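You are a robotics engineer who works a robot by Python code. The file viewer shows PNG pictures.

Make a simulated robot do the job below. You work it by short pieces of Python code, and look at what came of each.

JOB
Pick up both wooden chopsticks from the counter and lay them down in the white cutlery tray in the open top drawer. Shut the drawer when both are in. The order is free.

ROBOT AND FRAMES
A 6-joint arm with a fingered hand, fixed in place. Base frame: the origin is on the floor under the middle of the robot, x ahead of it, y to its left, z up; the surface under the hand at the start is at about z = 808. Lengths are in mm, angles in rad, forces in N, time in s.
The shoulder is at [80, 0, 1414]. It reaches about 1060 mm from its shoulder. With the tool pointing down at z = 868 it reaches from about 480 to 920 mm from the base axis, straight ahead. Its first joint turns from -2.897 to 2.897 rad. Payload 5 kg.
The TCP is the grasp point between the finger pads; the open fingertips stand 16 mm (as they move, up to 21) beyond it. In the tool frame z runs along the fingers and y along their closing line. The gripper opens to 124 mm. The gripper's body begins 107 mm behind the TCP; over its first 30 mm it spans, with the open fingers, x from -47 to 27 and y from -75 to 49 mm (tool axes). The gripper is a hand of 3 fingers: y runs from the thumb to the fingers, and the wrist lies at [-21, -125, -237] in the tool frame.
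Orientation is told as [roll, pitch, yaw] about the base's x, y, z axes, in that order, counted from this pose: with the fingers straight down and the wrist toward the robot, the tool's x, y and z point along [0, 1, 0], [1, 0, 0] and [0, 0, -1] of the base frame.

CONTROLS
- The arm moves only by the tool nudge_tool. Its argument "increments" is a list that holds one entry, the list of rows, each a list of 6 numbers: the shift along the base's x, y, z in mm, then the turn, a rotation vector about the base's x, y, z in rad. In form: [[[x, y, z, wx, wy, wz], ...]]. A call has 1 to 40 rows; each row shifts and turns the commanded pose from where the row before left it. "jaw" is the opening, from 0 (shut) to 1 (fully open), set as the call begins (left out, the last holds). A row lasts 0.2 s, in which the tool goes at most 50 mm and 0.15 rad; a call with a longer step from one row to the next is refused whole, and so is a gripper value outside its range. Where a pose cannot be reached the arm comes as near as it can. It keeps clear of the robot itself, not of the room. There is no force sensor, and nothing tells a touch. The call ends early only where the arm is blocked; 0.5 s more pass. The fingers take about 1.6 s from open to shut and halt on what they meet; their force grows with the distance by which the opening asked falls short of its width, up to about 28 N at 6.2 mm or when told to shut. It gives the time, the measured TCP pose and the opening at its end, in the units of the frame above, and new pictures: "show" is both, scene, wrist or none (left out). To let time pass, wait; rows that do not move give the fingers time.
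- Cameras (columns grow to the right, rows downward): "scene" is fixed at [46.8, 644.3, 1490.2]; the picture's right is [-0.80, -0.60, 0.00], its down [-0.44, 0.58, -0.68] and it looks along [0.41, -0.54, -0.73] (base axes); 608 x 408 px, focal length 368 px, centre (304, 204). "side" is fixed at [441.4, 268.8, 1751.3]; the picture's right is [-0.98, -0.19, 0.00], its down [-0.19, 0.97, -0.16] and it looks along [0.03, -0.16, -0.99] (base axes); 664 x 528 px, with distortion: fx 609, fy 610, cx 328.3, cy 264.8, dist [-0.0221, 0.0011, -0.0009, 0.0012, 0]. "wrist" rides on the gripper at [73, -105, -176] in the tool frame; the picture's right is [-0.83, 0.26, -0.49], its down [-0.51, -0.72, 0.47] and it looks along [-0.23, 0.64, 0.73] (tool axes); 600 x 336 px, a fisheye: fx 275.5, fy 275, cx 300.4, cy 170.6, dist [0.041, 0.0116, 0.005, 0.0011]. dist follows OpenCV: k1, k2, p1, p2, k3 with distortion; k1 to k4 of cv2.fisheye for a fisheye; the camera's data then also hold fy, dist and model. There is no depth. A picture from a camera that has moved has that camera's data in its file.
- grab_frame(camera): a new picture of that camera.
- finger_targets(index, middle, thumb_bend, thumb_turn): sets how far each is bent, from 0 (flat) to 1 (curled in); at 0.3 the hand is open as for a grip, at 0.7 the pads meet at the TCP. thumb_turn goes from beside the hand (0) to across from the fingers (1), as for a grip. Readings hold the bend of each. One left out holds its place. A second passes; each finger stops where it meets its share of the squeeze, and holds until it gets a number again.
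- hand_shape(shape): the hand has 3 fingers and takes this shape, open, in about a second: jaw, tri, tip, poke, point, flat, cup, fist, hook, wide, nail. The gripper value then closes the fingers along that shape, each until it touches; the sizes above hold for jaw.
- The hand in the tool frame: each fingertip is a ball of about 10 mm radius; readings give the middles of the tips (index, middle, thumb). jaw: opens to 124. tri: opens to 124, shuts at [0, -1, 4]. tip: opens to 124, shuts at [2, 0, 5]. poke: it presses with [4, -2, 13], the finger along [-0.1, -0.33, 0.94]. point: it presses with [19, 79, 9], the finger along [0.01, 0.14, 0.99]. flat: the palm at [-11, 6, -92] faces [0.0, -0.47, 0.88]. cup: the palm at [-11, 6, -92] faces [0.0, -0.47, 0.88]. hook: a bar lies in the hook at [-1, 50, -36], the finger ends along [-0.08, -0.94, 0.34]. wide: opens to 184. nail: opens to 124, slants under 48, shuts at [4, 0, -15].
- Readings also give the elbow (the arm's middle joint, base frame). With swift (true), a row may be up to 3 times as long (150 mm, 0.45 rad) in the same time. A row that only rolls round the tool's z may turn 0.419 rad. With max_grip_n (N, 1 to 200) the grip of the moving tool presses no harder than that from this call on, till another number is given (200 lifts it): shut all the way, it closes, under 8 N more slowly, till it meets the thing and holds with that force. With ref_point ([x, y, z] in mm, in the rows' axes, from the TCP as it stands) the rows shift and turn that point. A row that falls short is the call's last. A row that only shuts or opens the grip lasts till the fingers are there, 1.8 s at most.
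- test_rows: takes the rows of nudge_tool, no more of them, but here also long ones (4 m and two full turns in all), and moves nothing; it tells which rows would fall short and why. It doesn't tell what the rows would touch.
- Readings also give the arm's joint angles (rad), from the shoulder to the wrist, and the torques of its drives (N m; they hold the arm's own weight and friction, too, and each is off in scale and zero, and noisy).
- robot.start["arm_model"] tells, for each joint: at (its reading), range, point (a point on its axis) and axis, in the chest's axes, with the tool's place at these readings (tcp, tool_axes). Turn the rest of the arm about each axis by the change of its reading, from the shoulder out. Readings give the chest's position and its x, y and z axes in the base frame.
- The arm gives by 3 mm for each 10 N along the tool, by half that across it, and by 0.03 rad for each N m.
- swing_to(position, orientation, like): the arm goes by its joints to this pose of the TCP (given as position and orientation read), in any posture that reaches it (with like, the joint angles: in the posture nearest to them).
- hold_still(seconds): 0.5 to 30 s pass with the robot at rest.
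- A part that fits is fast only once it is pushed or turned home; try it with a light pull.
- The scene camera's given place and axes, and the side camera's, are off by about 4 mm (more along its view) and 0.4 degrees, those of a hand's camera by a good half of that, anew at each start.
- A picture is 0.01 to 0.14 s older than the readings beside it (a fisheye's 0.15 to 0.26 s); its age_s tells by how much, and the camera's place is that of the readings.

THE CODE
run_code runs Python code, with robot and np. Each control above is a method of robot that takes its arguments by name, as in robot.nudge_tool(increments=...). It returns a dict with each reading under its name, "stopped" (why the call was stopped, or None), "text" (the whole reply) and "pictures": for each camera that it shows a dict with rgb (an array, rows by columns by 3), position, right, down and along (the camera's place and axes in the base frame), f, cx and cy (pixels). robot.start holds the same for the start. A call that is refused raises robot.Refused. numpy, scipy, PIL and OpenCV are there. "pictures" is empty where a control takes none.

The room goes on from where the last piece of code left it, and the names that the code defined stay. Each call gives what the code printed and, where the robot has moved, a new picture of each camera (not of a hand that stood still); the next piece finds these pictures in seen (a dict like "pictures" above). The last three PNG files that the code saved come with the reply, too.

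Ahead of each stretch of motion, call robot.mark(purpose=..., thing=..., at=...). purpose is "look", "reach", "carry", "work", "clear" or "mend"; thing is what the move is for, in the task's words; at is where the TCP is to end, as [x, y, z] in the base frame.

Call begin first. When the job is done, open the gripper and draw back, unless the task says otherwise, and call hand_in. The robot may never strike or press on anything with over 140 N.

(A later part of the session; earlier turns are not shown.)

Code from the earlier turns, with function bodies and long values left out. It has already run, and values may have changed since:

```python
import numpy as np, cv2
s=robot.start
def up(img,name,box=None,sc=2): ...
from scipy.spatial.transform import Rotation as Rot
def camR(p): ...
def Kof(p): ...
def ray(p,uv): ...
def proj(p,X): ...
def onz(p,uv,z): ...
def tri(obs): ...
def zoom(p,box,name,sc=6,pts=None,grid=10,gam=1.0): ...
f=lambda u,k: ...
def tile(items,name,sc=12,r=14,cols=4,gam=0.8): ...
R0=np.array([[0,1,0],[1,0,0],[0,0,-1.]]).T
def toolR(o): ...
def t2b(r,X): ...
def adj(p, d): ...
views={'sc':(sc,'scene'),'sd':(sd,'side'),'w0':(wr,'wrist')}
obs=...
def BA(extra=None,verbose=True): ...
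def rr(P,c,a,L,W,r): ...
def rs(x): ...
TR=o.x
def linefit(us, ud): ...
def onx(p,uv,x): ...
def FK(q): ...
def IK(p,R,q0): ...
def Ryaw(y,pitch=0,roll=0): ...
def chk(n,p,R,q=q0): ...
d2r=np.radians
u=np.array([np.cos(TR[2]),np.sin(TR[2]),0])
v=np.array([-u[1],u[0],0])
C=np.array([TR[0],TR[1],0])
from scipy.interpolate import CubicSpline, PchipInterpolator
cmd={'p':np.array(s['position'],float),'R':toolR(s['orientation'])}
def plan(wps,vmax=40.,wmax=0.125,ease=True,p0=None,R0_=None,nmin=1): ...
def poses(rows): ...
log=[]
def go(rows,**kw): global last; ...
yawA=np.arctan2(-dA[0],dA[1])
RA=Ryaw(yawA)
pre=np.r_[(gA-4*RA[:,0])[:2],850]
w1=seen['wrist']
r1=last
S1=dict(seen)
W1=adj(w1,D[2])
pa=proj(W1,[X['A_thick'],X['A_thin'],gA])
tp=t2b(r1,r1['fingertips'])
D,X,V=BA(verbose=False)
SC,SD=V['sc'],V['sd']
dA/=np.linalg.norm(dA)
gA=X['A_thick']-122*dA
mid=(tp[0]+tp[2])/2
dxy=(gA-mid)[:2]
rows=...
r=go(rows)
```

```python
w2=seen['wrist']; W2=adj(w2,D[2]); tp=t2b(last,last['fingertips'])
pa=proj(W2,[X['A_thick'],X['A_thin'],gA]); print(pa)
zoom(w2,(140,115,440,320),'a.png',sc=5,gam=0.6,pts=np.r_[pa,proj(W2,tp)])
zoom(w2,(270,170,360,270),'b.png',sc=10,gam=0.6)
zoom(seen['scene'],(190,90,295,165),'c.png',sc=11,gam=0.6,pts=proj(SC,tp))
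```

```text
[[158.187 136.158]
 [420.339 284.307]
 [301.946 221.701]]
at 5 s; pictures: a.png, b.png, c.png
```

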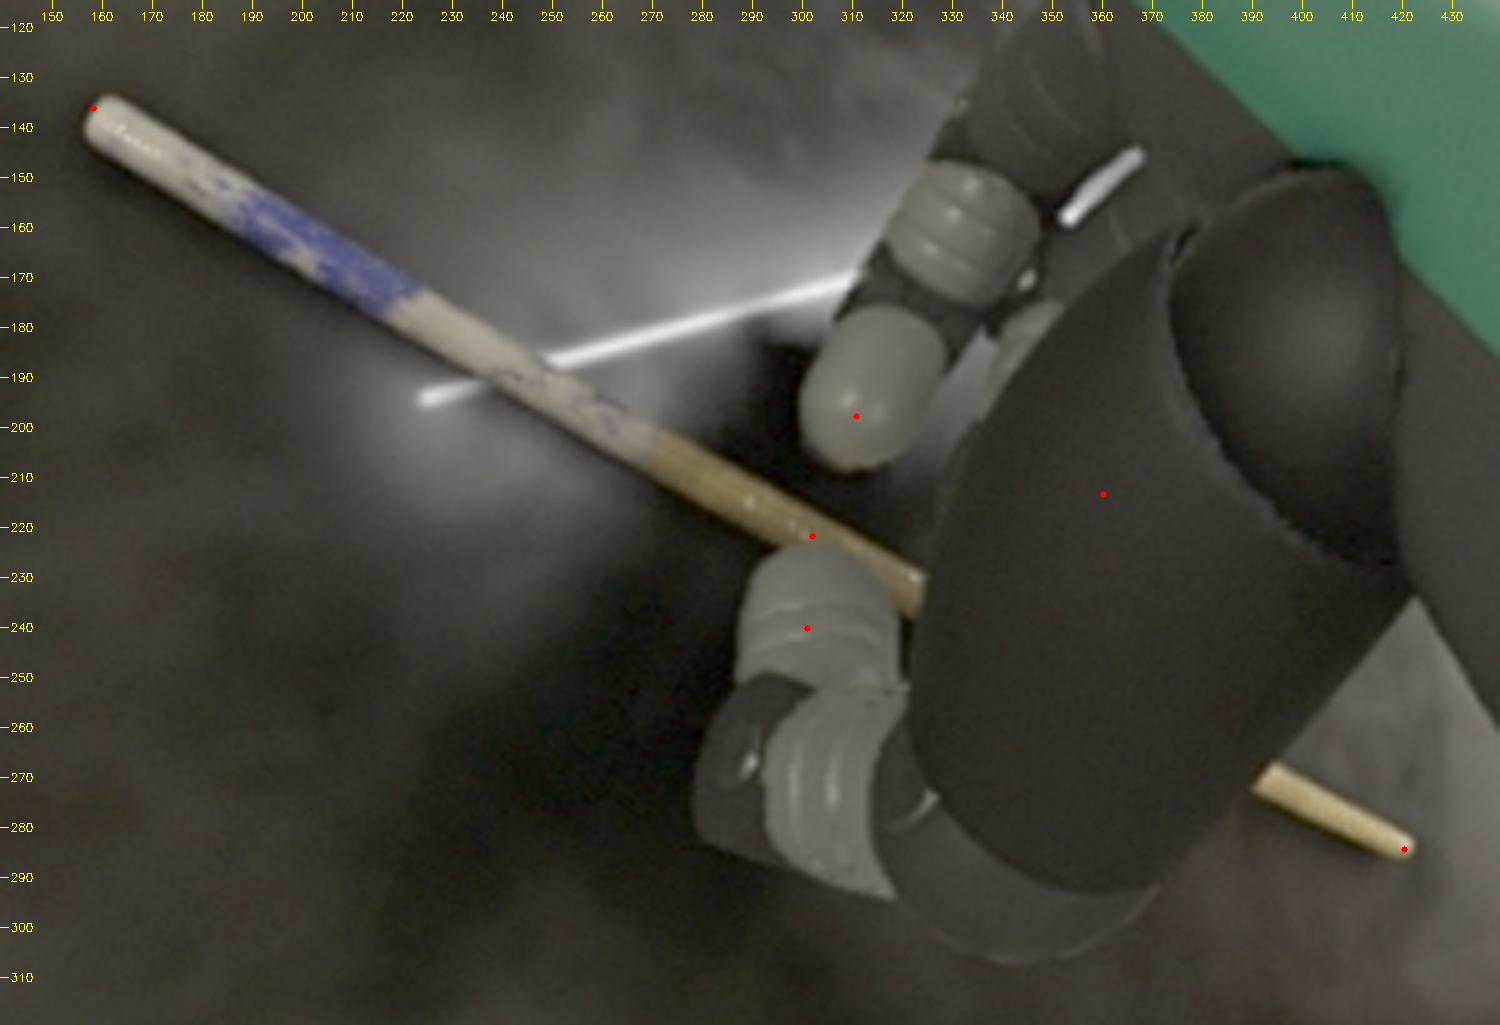

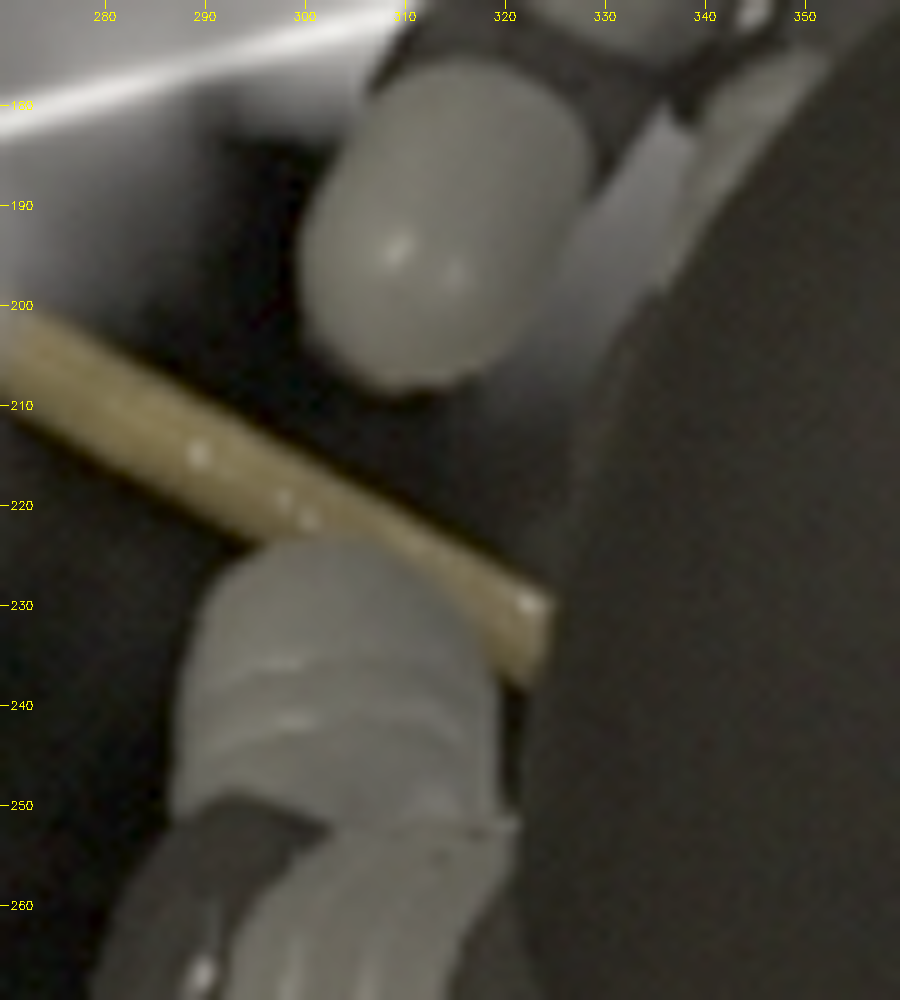

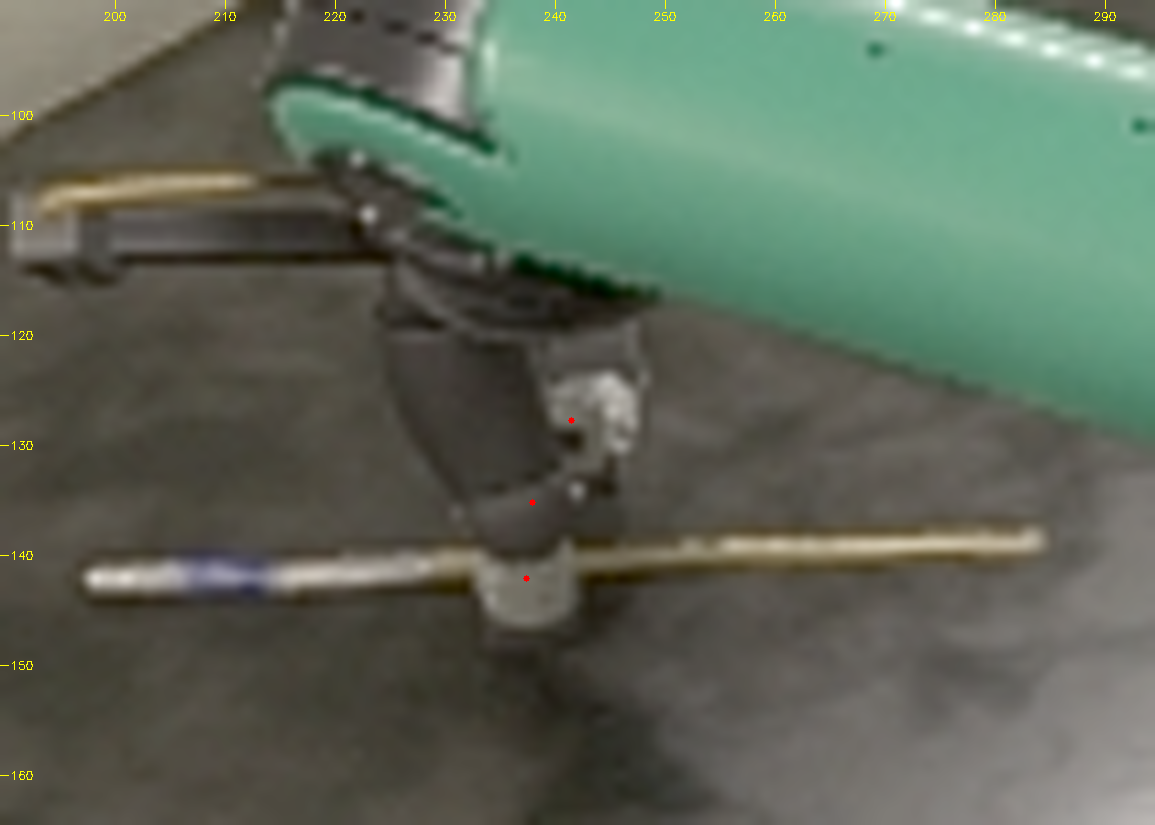

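```python
r=go([[-0.3,0.3,-2.5,0,0,0]])
print(t2b(r,r['fingertips']))
```

```text
clock: 5.5
position: [756.2, 57.2, 803.9]
orientation: [0.0, 0.003, -0.851]
grip_width: 16.5
shape: nail
bend: [0.73, 0.93, 0.5, 1.0]
fingertips: [[4.5, 19.4, -14.8], [-12.7, -5.0, -57.0], [3.8, -19.8, -16.9]]
joint angles: [-0.232, 0.473, 0.0, 1.147, -0.576, -1.326, 1.14]
joint torques: [-0.23, 23.86, 0.42, 9.74, -0.62, 0.87, 0.02]
elbow: [295.9, 51.6, 1064.6]
joints allow a turn about the tool's z of: [0.698, -2.269]
chest position: [-0.5, 0.4, 1413.6]
chest axes: [[1.0, 0.0, 0.0001], [0.0, 1.0, 0.0], [-0.0001, 0.0, 1.0]]
cmd [755.18  58.75 802.5 ] [ 0.     0.    -0.853] stopped None
[[772.402  45.546 818.642]
 [743.467  52.459 860.915]
 [746.038  74.555 820.859]]
at 6 s; pictures: scene, wrist, side
```

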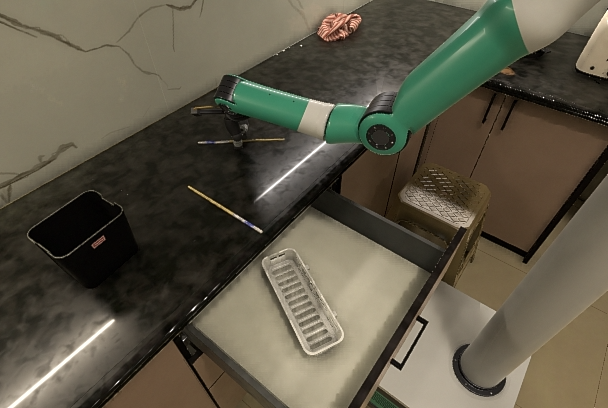

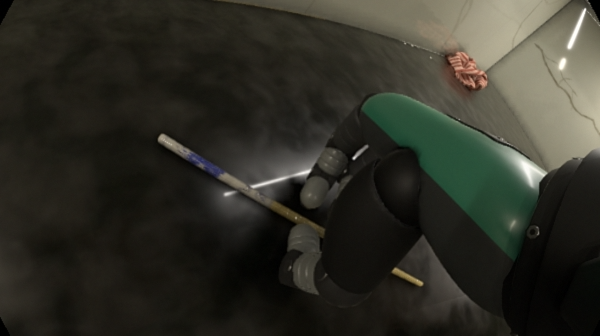

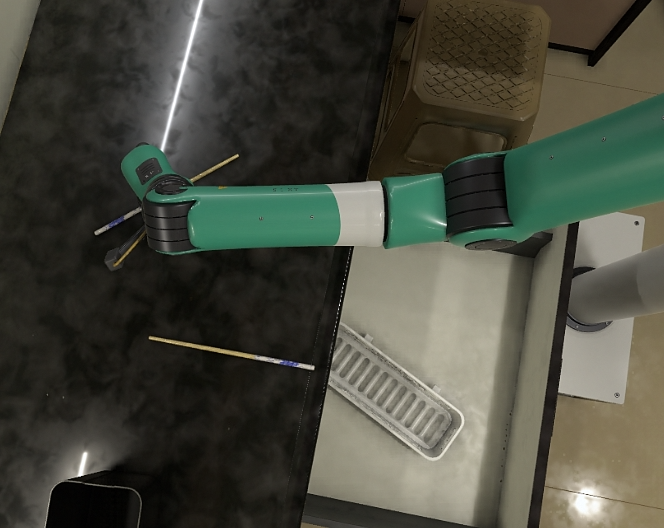

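```python
r=go([[0,0,0,0,0,0]],jaw=0.0,max_grip_n=5,show='wrist')
zoom(r['pictures']['wrist'],(140,115,440,320),'a.png',sc=4,gam=0.6)
if 2.0<r['grip_width']<11:
    robot.mark(purpose='carry',thing='far wooden chopstick',at=[342.,294.,630.])
    r=go([[0,0,8,0,0,0]]*4,show='both')
    zoom(r['pictures']['wrist'],(140,115,440,320),'b.png',sc=4,gam=0.6)
```

```text
clock: 7.2
position: [756.2, 57.4, 803.5]
orientation: [0.002, 0.005, -0.849]
grip_width: 1.6
shape: nail
bend: [0.75, 0.97, 0.52, 1.0]
fingertips: [[6.5, 8.6, -15.0], [-13.7, -4.9, -64.3], [3.1, -12.0, -16.7]]
joint angles: [-0.232, 0.473, 0.0, 1.147, -0.576, -1.326, 1.14]
joint torques: [-0.72, 22.67, 0.19, 10.31, -0.65, 0.42, -0.05]
elbow: [299.6, 52.6, 1061.4]
joints allow a turn about the tool's z of: [0.698, -2.269]
chest position: [-0.4, 0.4, 1413.6]
chest axes: [[1.0, 0.0, 0.0], [0.0, 1.0, 0.0], [0.0, 0.0, 1.0]]
cmd [755.18  58.75 802.5 ] [ 0.     0.    -0.853] stopped None
at 7 s; pictures: scene, wrist, side, a.png
```

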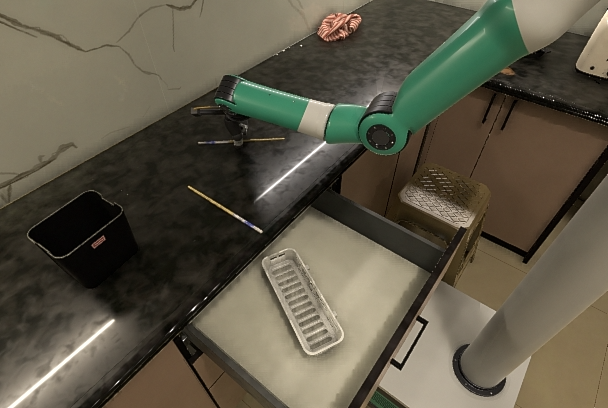

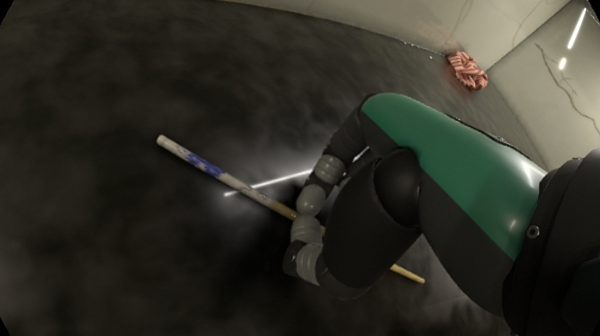

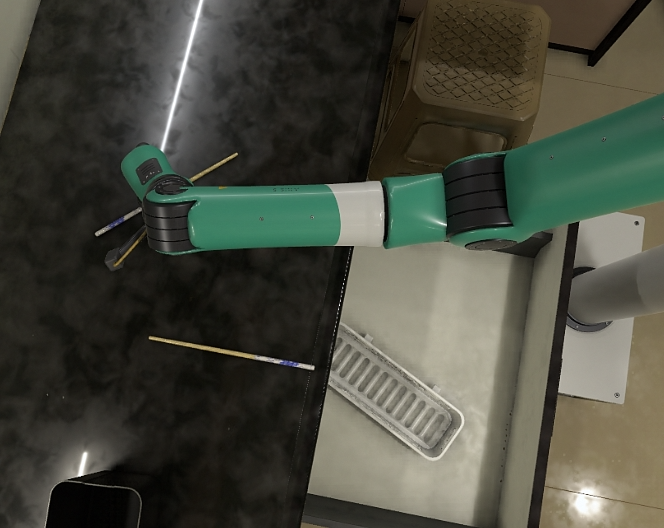

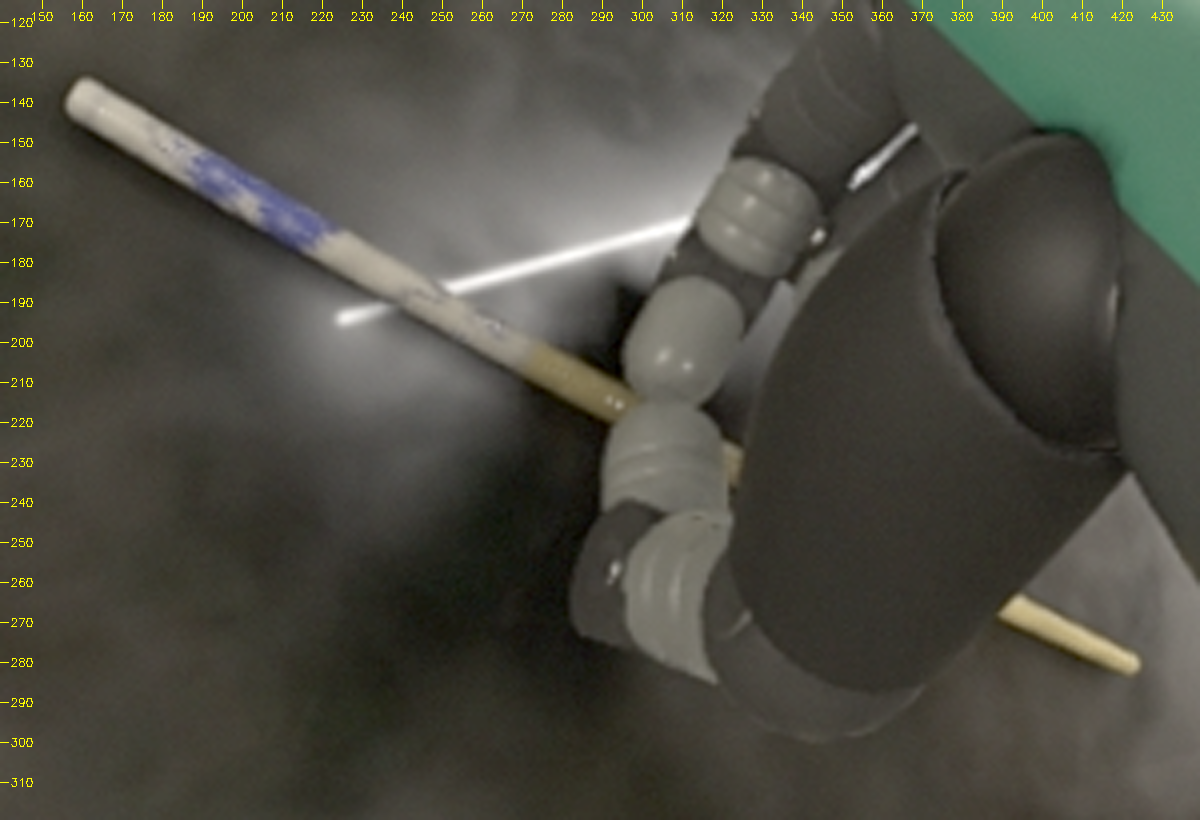

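```python
robot.mark(purpose='carry',thing='far wooden chopstick',at=[342.,294.,630.])
r=go([[0,0,8,0,0,0]]*4,show='both')
zoom(r['pictures']['wrist'],(140,115,440,320),'b.png',sc=4,gam=0.6)
```

```text
clock: 8.5
position: [756.0, 57.5, 833.7]
orientation: [0.001, 0.005, -0.849]
grip_width: 0.8
shape: nail
bend: [0.75, 0.99, 0.53, 1.0]
fingertips: [[5.6, 9.9, -14.5], [-13.1, -3.3, -67.9], [2.5, -11.6, -16.9]]
joint angles: [-0.232, 0.473, 0.0, 1.23, -0.565, -1.398, 1.093]
joint torques: [-0.39, 25.6, 0.61, 11.04, -1.0, 0.74, 0.06]
elbow: [299.6, 52.6, 1061.4]
joints allow a turn about the tool's z of: [0.873, -2.443]
chest position: [-0.3, 0.4, 1413.6]
chest axes: [[1.0, 0.0, 0.0], [0.0, 1.0, 0.0], [0.0, 0.0, 1.0]]
cmd [755.18  58.75 834.5 ] [ 0.     0.    -0.853] stopped None
at 9 s; pictures: scene, wrist, side, b.png
```

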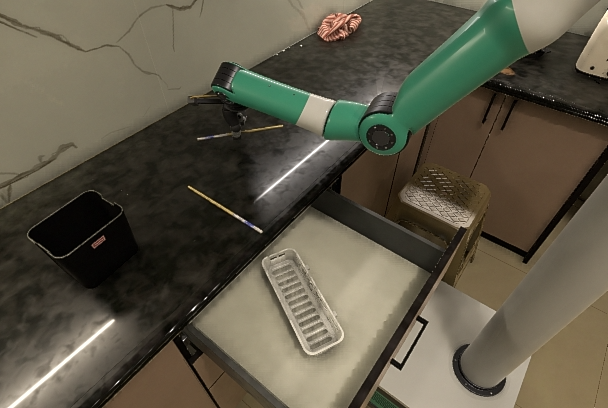

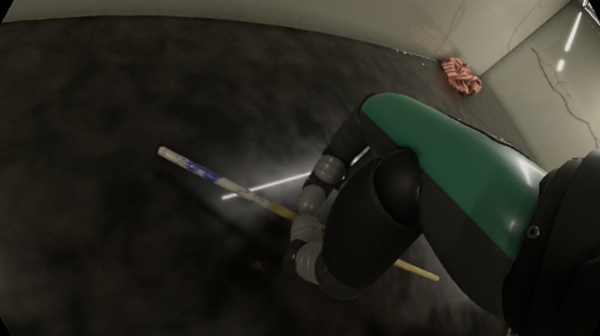

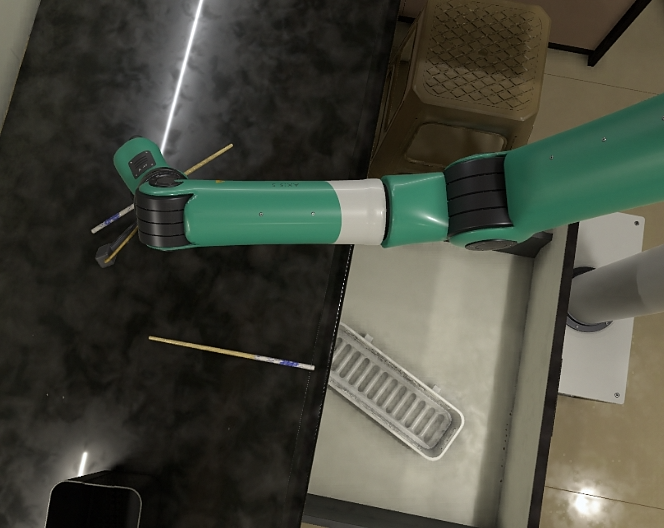

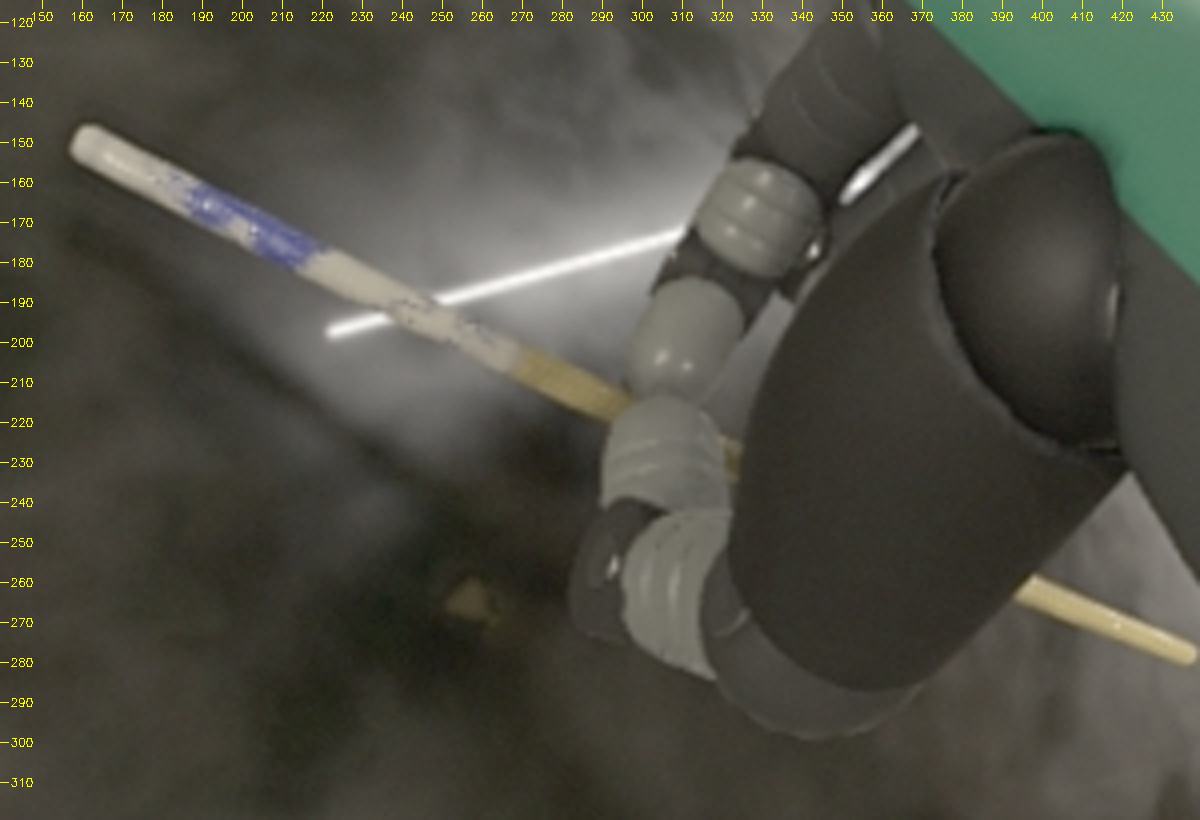

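```python
def endfit(p,uv,other,r=9,thr=0.5):
    """refine the end of a bright stick near uv; other = a pixel further along the stick"""
    g=p['rgb'].astype(np.float32)[...,:2].mean(2); uv=np.array(uv,float); d=np.array(other,float)-uv; d/=np.linalg.norm(d)
    from scipy.ndimage import map_coordinates as mc
    for it in range(3):
        n=np.array([-d[1],d[0]]); ts=np.arange(-r,r+.01,.25); cs=[];ss=np.arange(3,13,1.)
        for s_ in ss:
            P=uv+s_*d+ts[:,None]*n; a=mc(g,[P[:,1],P[:,0]],order=1); b=np.percentile(a,25); w=np.clip(a-(b+thr*(a.max()-b)),0,None)>0
            cs.append(ts[w].mean())
        k=np.polyfit(ss,cs,1); uv=uv+k[1]*n; d=d+0.5*k[0]*n; d/=np.linalg.norm(d)
        ts=np.arange(-r,r,.1); P=uv+ts[:,None]*d; a=mc(g,[P[:,1],P[:,0]],order=1); b=np.median(a[:20]); t=np.median(a[-30:]); i=np.argmax(a>b+thr*(t-b)); uv=uv+ts[i]*d
    return uv
def ends(pics,guess):
    out=[];tl=[]
    for e in (0,1):
        o=[]
        for c,i in (('scene',0),('side',1),('wrist',2)):
            if c in guess and guess[c][e] is not None:
                p=adj(pics[c],D[i]); g=guess[c]; oth=g[2] if len(g)>2 else g[1-e]
                uv=endfit(p,g[e],oth,r=9 if c=='wrist' else 6); o.append((p,uv)); tl.append((p,uv))
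        Xe,res=tri(o); print(Xe,res); out.append(Xe)
    tile(tl,'ends.png',cols=3,r=10,sc=12)
    return np.array(out)
def b2t(r,P): return (np.array(P)-r['position'])@toolR(r['orientation'])
E=ends(seen,{'scene':[(197,139),(283,126)],'side':[(91,232),(232,145)],'wrist':[(159,150),(438,279)]})
Et=b2t(last,E); print(Et,np.linalg.norm(E[0]-E[1]))
```

```text
[849.884 140.348 826.412] [array([-0.1, -0. ]), array([ 0.2, -0.4]), array([-0.8,  0.1])]
[655.381 -28.973 862.689] [array([ 0.1, -0.2]), array([-0.2, -0.1]), array([-0.6,  0.6])]
[[ 125.204   -0.118    7.414]
 [-132.633   -1.719  -29.113]] 260.41703501241875
at 9 s; pictures: ends.png
```

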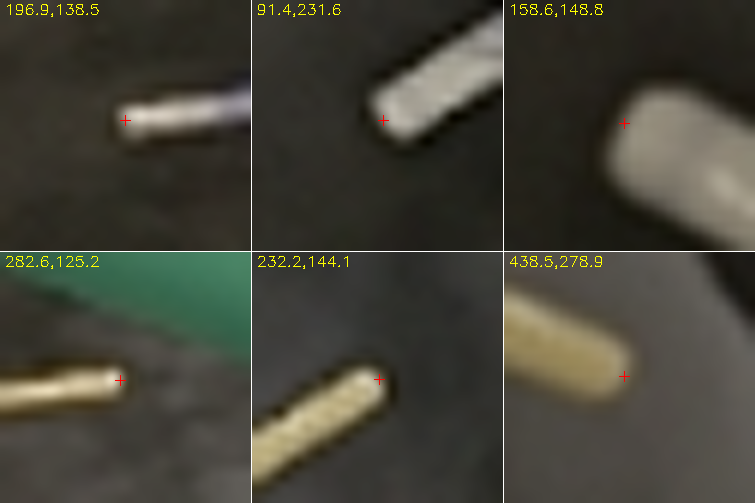

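```python
def toolcam(p,r):
    q=dict(p); R=toolR(r['orientation']); q['position']=b2t(r,p['position'])
    for k in ('right','down','along'): q[k]=np.array(p[k])@R
    return q
WT=toolcam(adj(seen['wrist'],D[2]),last); print(WT['position'])
for nm,uv,xs in [('thumb IP cap',(292,257),(14,18)),('thumb MCP cap',(324,268),(16,22)),('thumb IP outer',(284,274),(10,15)),('thumb mid outer',(305,279),(3,8)),('thumb MCP outer',(335,297),(3,10)),('thumb prox outer',(370,286),(3,10)),
                 ('index mid pad',(328,169),(5,10)),('index DIP side',(303,187),(14,18)),('index PIP side',(323,152),(16,22)),('index tip pad',(310,200),(5,8))]:
    print(nm,[np.round(onx(WT,uv,x),0) for x in xs])
zoom(seen['wrist'],(260,80,440,320),'a.png',sc=5,gam=0.5)
zoom(seen['scene'],(185,55,290,150),'b.png',sc=11,gam=0.5)
# link lengths from the open hand at the start
def ony(p,uv,y):
    d=ray(p,uv); o=np.array(p['position']); return o+d*(y-o[1])/d[1]
ST=toolcam(SC,s); W0=toolcam(V['w0'],s)
for nm,uv,x in [('th IP',(333.5,83.5),13),('th MCP',(329,67.5),15),('th base',(324,41),10),('ix DIP',(292,72.5),18),('ix PIP',(294,62.5),20),('ix ?',(293,54),22),('ix MCP',(298,43),15)]:
    print(nm,np.round(onx(ST,uv,x)))
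print(tri([(ST,np.array((333.5,83.5))),(W0,np.array((273,299.)))]),tri([(ST,np.array((329,67.5))),(W0,np.array((305,257.)))]))
```

```text
[  72.971 -104.591 -175.471]
thumb IP cap [array([ 14., -41., -33.]), array([ 18., -46., -43.])]
thumb MCP cap [array([ 16., -59., -76.]), array([ 22., -64., -87.])]
thumb IP outer [array([ 10., -48., -19.]), array([ 15., -53., -32.])]
thumb mid outer [array([  3., -52., -35.]), array([  8., -55., -45.])]
thumb MCP outer [array([  3., -67., -70.]), array([ 10., -71., -81.])]
thumb prox outer [array([  3., -65., -93.]), array([  10.,  -69., -101.])]
index mid pad [array([  5.,  41., -28.]), array([ 10.,  30., -39.])]
index DIP side [array([ 14.,  26., -11.]), array([ 18.,  17., -22.])]
index PIP side [array([ 16.,  47., -35.]), array([ 22.,  31., -49.])]
index tip pad [array([  5.,  18., -11.]), array([  8.,  13., -19.])]
th IP [ 13. -65. -22.]
th MCP [ 15. -51. -61.]
th base [  10.  -30. -117.]
ix DIP [ 18.  64. -13.]
ix PIP [ 20.  55. -44.]
ix ? [ 22.  56. -67.]
ix MCP [ 15.  45. -95.]
(array([ 12.527, -66.359, -22.505]), [array([ 0.6, -0. ]), array([-0.5, -2.2])]) (array([ 18.465, -52.561, -62.582]), [array([-0.1, -0.1]), array([0. , 0.7])])
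at 9 s; pictures: a.png, b.png
```

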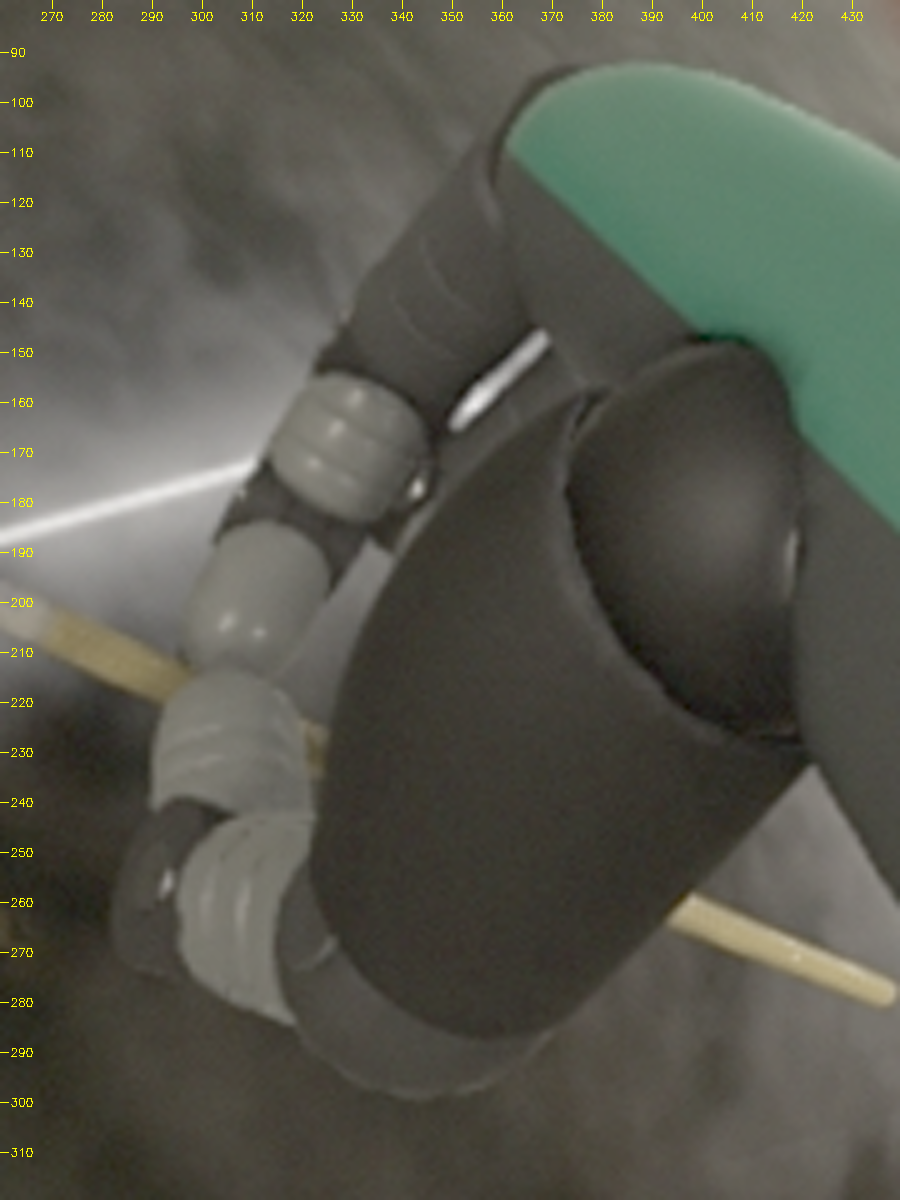

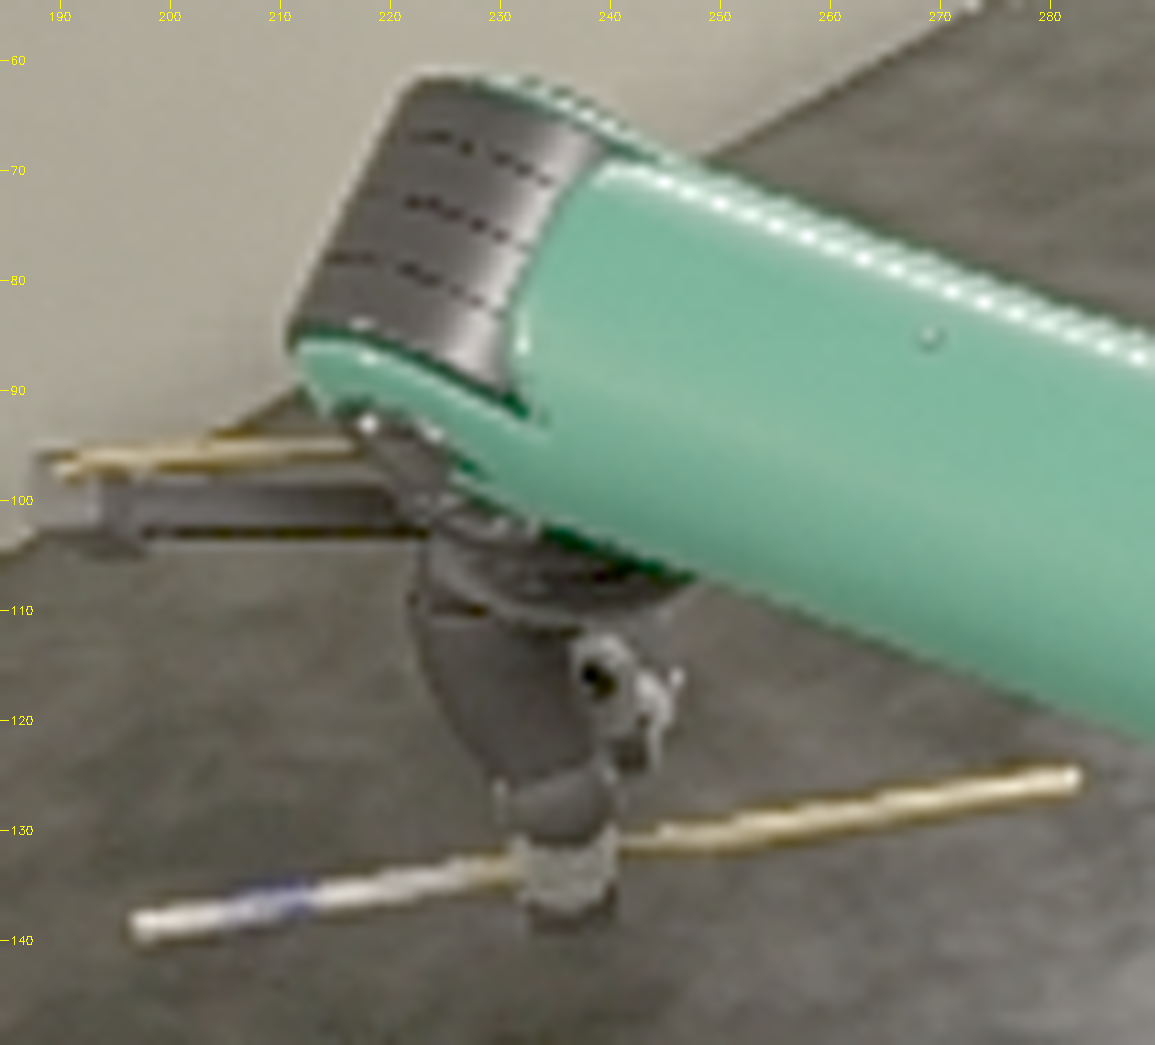

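```python
yawT=np.arctan2(u[0],-u[1]); RT=Ryaw(yawT); print(np.degrees(yawT),RT[:,0],u)
pT=C-48*u+np.array([0,0,725])
wps=[([735,75,875],Ryaw(yawA+0.1)),([520,215,895],Ryaw(d2r(15))),([325,305,860],Ryaw(yawT-0.06)),(pT+[0,0,70],RT),(pT,RT)]
rows=plan(wps,vmax=36,wmax=0.12)
for p,R in poses(rows):
    e=p+Et@R.T; print(np.round(p),np.round(e[0]),np.round(e[1]))
t=robot.test_rows(increments=[rows.tolist()]); print(len(rows),t['text'])
if 'every row is in reach' in t['text']: r=go(rows)
```

```text
64.31946475766117 [-0.901  0.433  0.   ] [ 0.901 -0.433  0.   ]
[752.  62. 844.] [844. 146. 837.] [652. -26. 873.]
[743.  69. 866.] [832. 157. 859.] [647. -23. 895.]
[720.  86. 879.] [799. 183. 872.] [635. -16. 908.]
[696. 103. 884.] [763. 209. 876.] [624.  -8. 913.]
[672. 120. 887.] [726. 233. 880.] [613.   1. 916.]
[648. 137. 890.] [688. 255. 883.] [603.  12. 919.]
[623. 153. 892.] [649. 276. 885.] [593.  24. 921.]
[598. 169. 893.] [609. 294. 886.] [584.  37. 922.]
[573. 185. 894.] [569. 310. 887.] [574.  52. 923.]
[547. 200. 895.] [529. 324. 887.] [564.  68. 924.]
[520. 215. 895.] [488. 336. 888.] [553.  86. 924.]
[494. 229. 894.] [447. 345. 887.] [541. 105. 923.]
[467. 242. 893.] [407. 352. 885.] [529. 125. 922.]
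[440. 255. 890.] [368. 357. 882.] [515. 145. 919.]
[413. 267. 886.] [329. 361. 879.] [500. 168. 915.]
[384. 280. 881.] [290. 363. 873.] [483. 191. 910.]
[354. 293. 873.] [251. 364. 865.] [462. 216. 902.]
[324. 305. 859.] [214. 366. 852.] [439. 240. 888.]
[306. 312. 830.] [194. 368. 822.] [424. 251. 859.]
[299. 315. 796.] [186. 369. 788.] [418. 256. 825.]
[299. 315. 760.] [186. 369. 753.] [418. 256. 789.]
[299. 315. 736.] [186. 369. 728.] [418. 256. 765.]
[299. 315. 725.] [186. 369. 718.] [418. 256. 754.]
23 every row is in reach
fingertips at the last pose, as now bent (base frame): [[298.0, 325.0, 738.0], [309.0, 305.0, 792.0], [292.0, 305.0, 741.0]]
clock: 13.5
position: [300.3, 314.6, 723.4]
orientation: [0.001, 0.0, 1.124]
grip_width: 0.3
shape: nail
bend: [0.75, 1.0, 0.53, 1.0]
fingertips: [[5.6, 9.9, -14.5], [-13.5, -2.8, -69.0], [2.5, -11.6, -16.9]]
joint angles: [-0.805, -0.34, 0.0, 1.89, 0.237, -0.944, -0.4]
joint torques: [0.35, 4.86, 0.11, 11.82, 0.71, 1.37, 0.07]
elbow: [12.7, -73.8, 1008.3]
joints allow a turn about the tool's z of: [2.269, -2.094]
chest position: [-0.4, 0.4, 1413.6]
chest axes: [[1.0, 0.0, 0.0], [0.0, 1.0, 0.0], [0.0, 0.0, 1.0]]
cmd [298.776 314.65  725.   ] [0.    0.    1.123] stopped None
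at 14 s; pictures: scene, wrist, side
```

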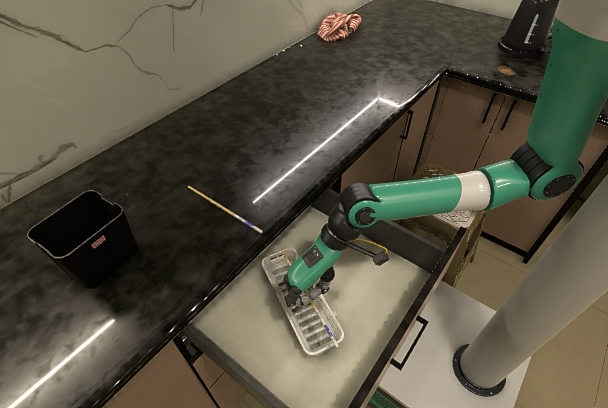

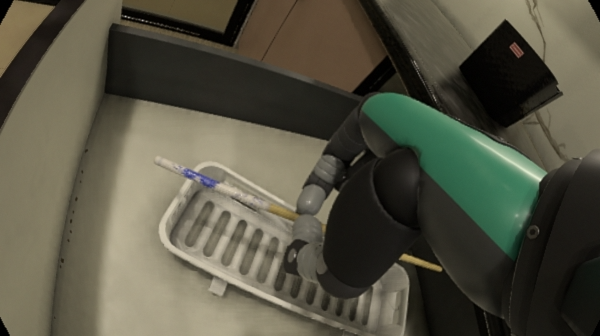

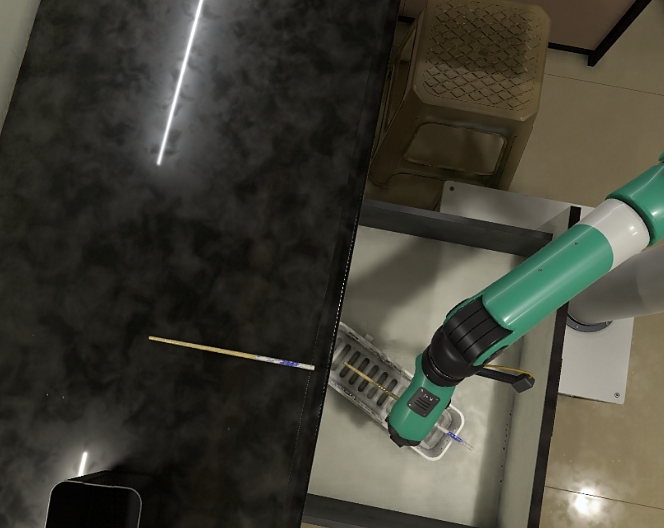

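```python
S3=dict(seen); r3=last; W3=adj(seen['wrist'],D[2])
def rimpts(T,n=14,inset=0):
    c=T[:2];a=T[2];L,W,r_=T[3]-2*inset,T[4]-2*inset,T[5]-inset; uu=np.array([np.cos(a),np.sin(a)]); vv=np.array([-uu[1],uu[0]]); out=[]
    for k,(sx,sy) in enumerate([(1,1),(-1,1),(-1,-1),(1,-1)]):
        for t in np.linspace(k*np.pi/2,(k+1)*np.pi/2,4):
            out.append(c+uu*(sx*(L/2-r_)+r_*np.cos(t))+vv*(sy*(W/2-r_)+r_*np.sin(t)))
    for sy in (1,-1):
        for t in np.linspace(-L/2+r_,L/2-r_,n): out.append(c+uu*t+vv*sy*W/2)
    return np.c_[np.array(out),np.full(len(out),T[6])]
zoom(W3,(140,135,460,336),'a.png',sc=5,gam=0.7,pts=proj(W3,rimpts(TR)))
zoom(seen['scene'],(250,215,400,365),'b.png',sc=7,gam=0.7)
zoom(seen['side'],(320,310,500,475),'c.png',sc=6,gam=0.7)
```

```text
at 14 s; pictures: a.png, b.png, c.png
```

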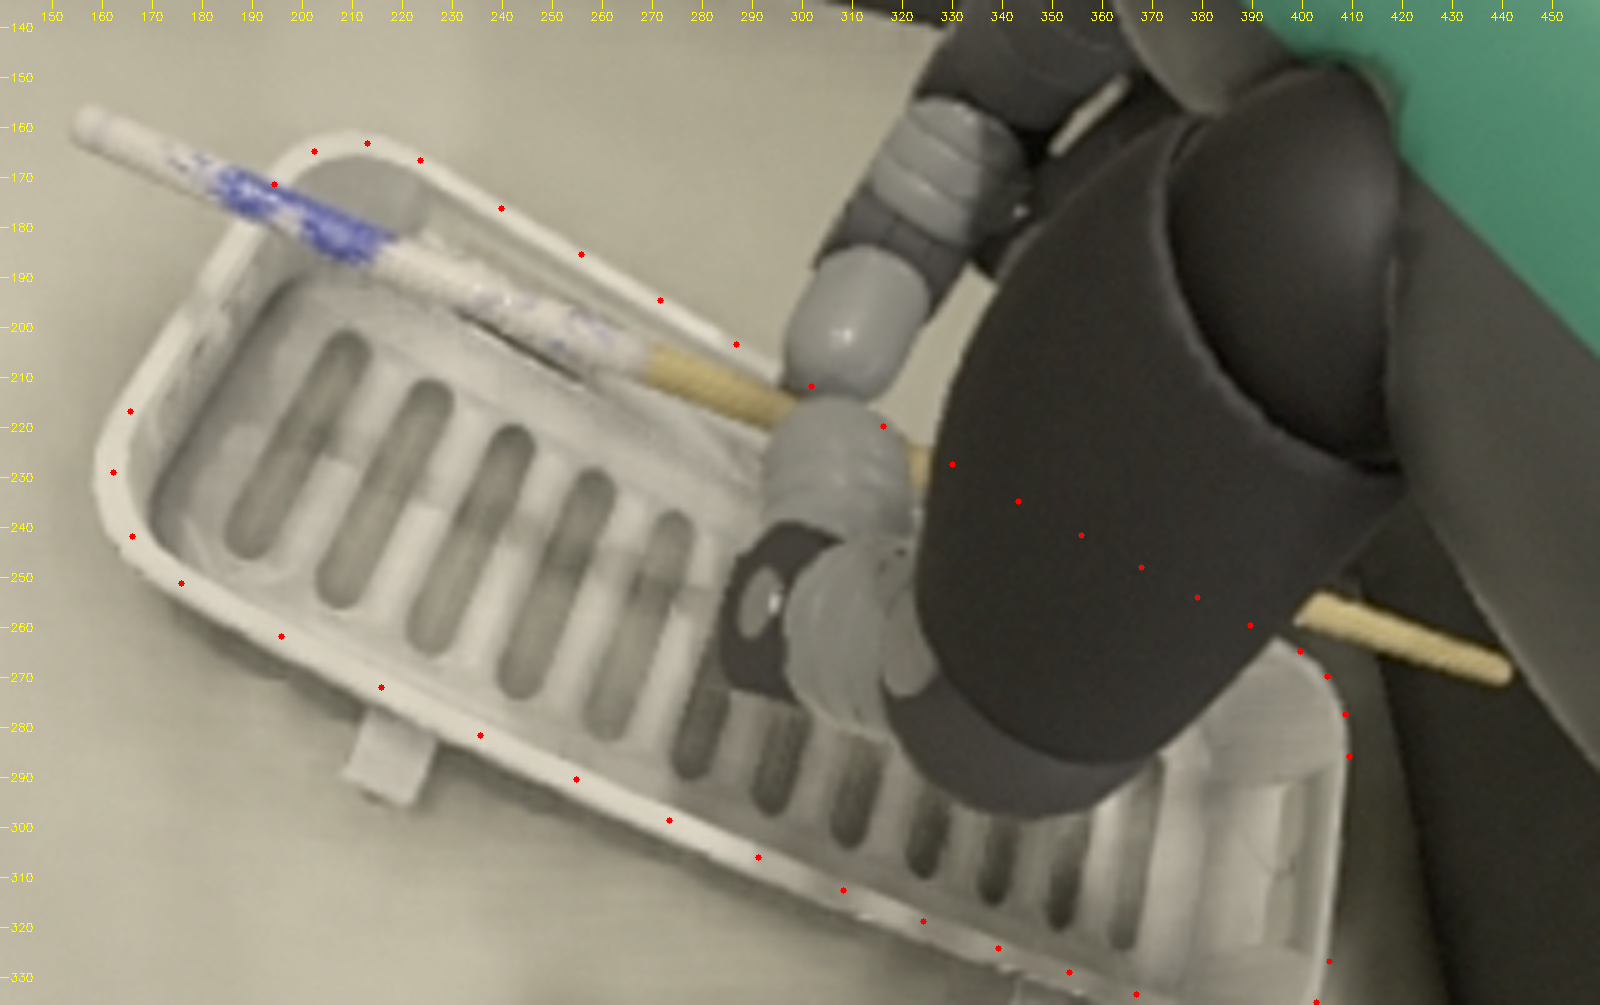

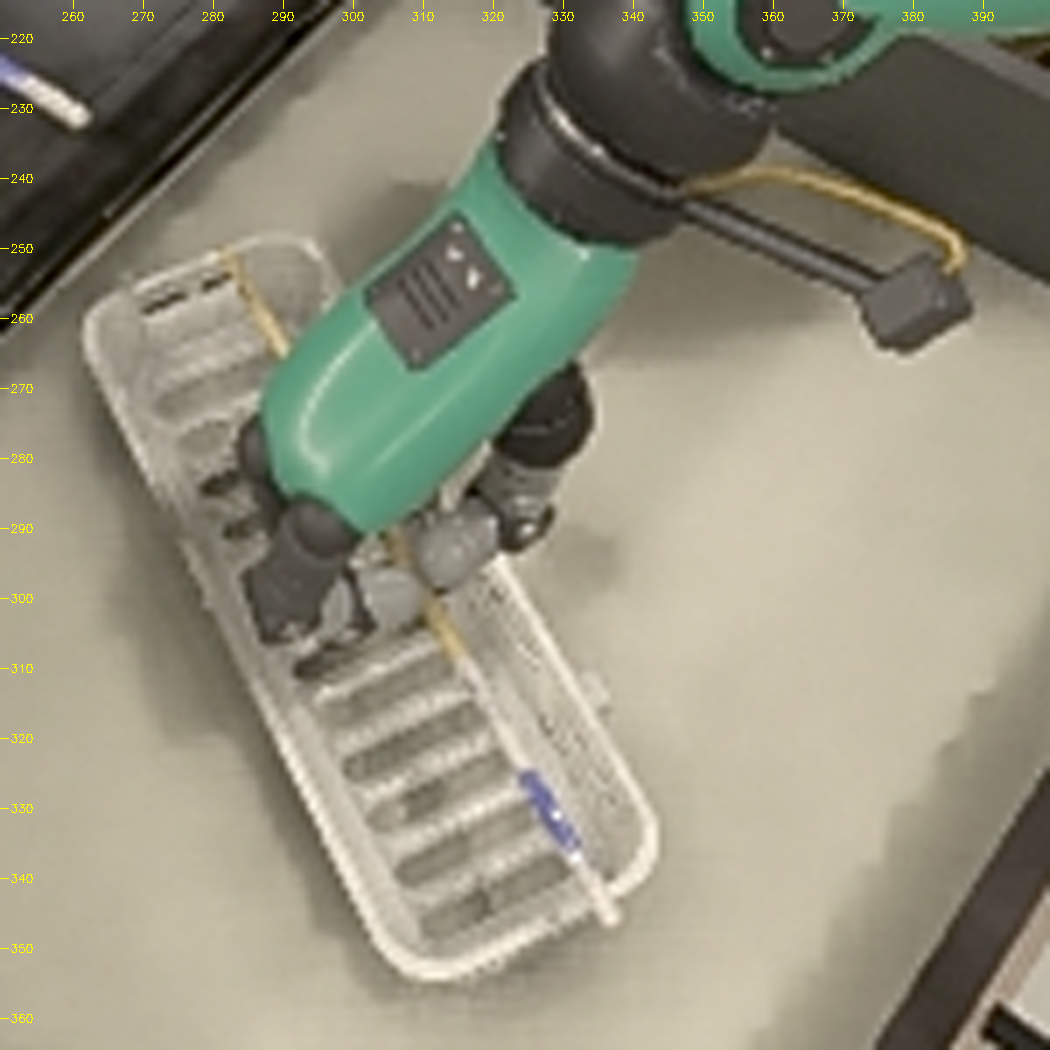

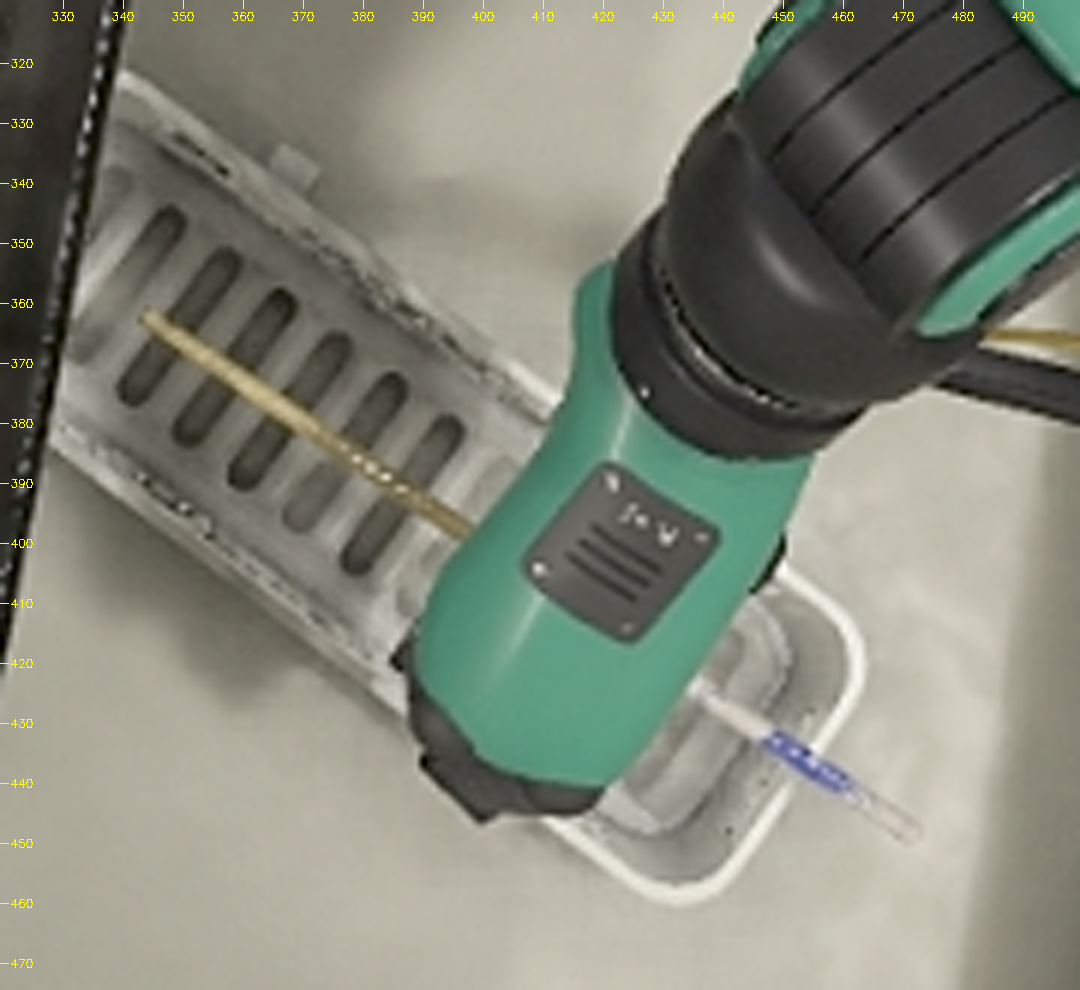

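```python
e0=tri([(SC,np.array((337.3,346.3))),(SD,np.array((472.3,448.7))),(W3,np.array((154.3,158.3)))]); e1=tri([(SC,np.array((281.6,250.2))),(SD,np.array((343.3,361.7))),(W3,np.array((441.8,269.3)))])
print(e0,e1); Et=b2t(r3,[e0[0],e1[0]]); print(Et,np.linalg.norm(Et[0]-Et[1]))
ST=toolcam(SC,r3); WT=toolcam(W3,r3); DT=toolcam(SD,r3)
print('IP cap',tri([(ST,np.array((325.3,290))),(WT,np.array((292,255.)))]))
print('thumb outer',onz(ST,(328.5,287.5),-24),onz(ST,(329.5,282),-45),onz(ST,(334.3,275),-65))
print('index DIP cap',onx(ST,(300,304.5),15),'PIP cap',onx(ST,(290.5,305),18),onx(ST,(290.5,305),21))
print('index outer',onz(ST,(296.5,305.5),-22),onz(ST,(287,305),-44),onz(ST,(284.7,298),-46), onz(DT,(400,447),-45),onz(DT,(389.5,436.5),-45))
for nm,uv in [('inner near',(198,260.3)),('outer near',(195,264.3)),('inner far',(255,187.3)),('outer far',(257,183.3)),('in near2',(275,296)),('in far2',(285,204.5)),('in end',(178,205)),('in end far',(405,305))]:
    P=onz(W3,uv,666.4)-C; print(nm,round(P@u,1),round(P@v,1))
print(tri([(SD,np.array((440.5,416.5))),(SC,np.array((329,338.3))),(W3,np.array((189.5,241.5)))]),tri([(SD,np.array((426.5,438.7))),(SC,np.array((312,346.5))),(W3,np.array((209,205.5)))]))
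zoom(W3,(200,0,480,140),'a.png',sc=5,gam=0.5)
```

```text
(array([185.631, 359.784, 714.413]), [array([0.5, 0.2]), array([0.2, 0.3]), array([1.8, 0.4])]) (array([422.467, 261.491, 756.29 ]), [array([-0.2, -0.4]), array([0.2, 0.2]), array([-0.9,  0.1])])
[[ 122.926   -8.798    9.11 ]
 [-133.088    4.89   -33.023]] 259.8191009560457
IP cap (array([ 10.983, -39.359, -26.711]), [array([0.2, 0.4]), array([1.3, 0.3])])
thumb outer [  6.415 -49.887 -24.   ] [  5.509 -51.95  -45.   ] [  4.937 -63.485 -65.   ]
index DIP cap [ 15.     27.181 -24.04 ] PIP cap [ 18.     50.999 -47.355] [ 21.     52.191 -53.481]
index outer [ 12.685  34.718 -22.   ] [ 12.95   57.069 -44.   ] [ -3.397  54.92  -46.   ] [ 16.151  58.085 -45.   ] [ -6.411  54.961 -45.   ]
inner near -103.1 -46.7
outer near -103.9 -51.0
inner far -85.1 46.4
outer far -85.0 51.9
in near2 -27.7 -45.9
in far2 -48.8 46.4
in end -141.1 -11.4
in end far 139.9 -0.3
(array([228.772, 323.015, 624.206]), [array([0.3, 0.4]), array([0.2, 0.2]), array([1.2, 0.7])]) (array([248.217, 364.874, 626.438]), [array([-0.1, -0.4]), array([0.4, 0.5]), array([ 1.1, -0.5])])
at 14 s; pictures: a.png
```

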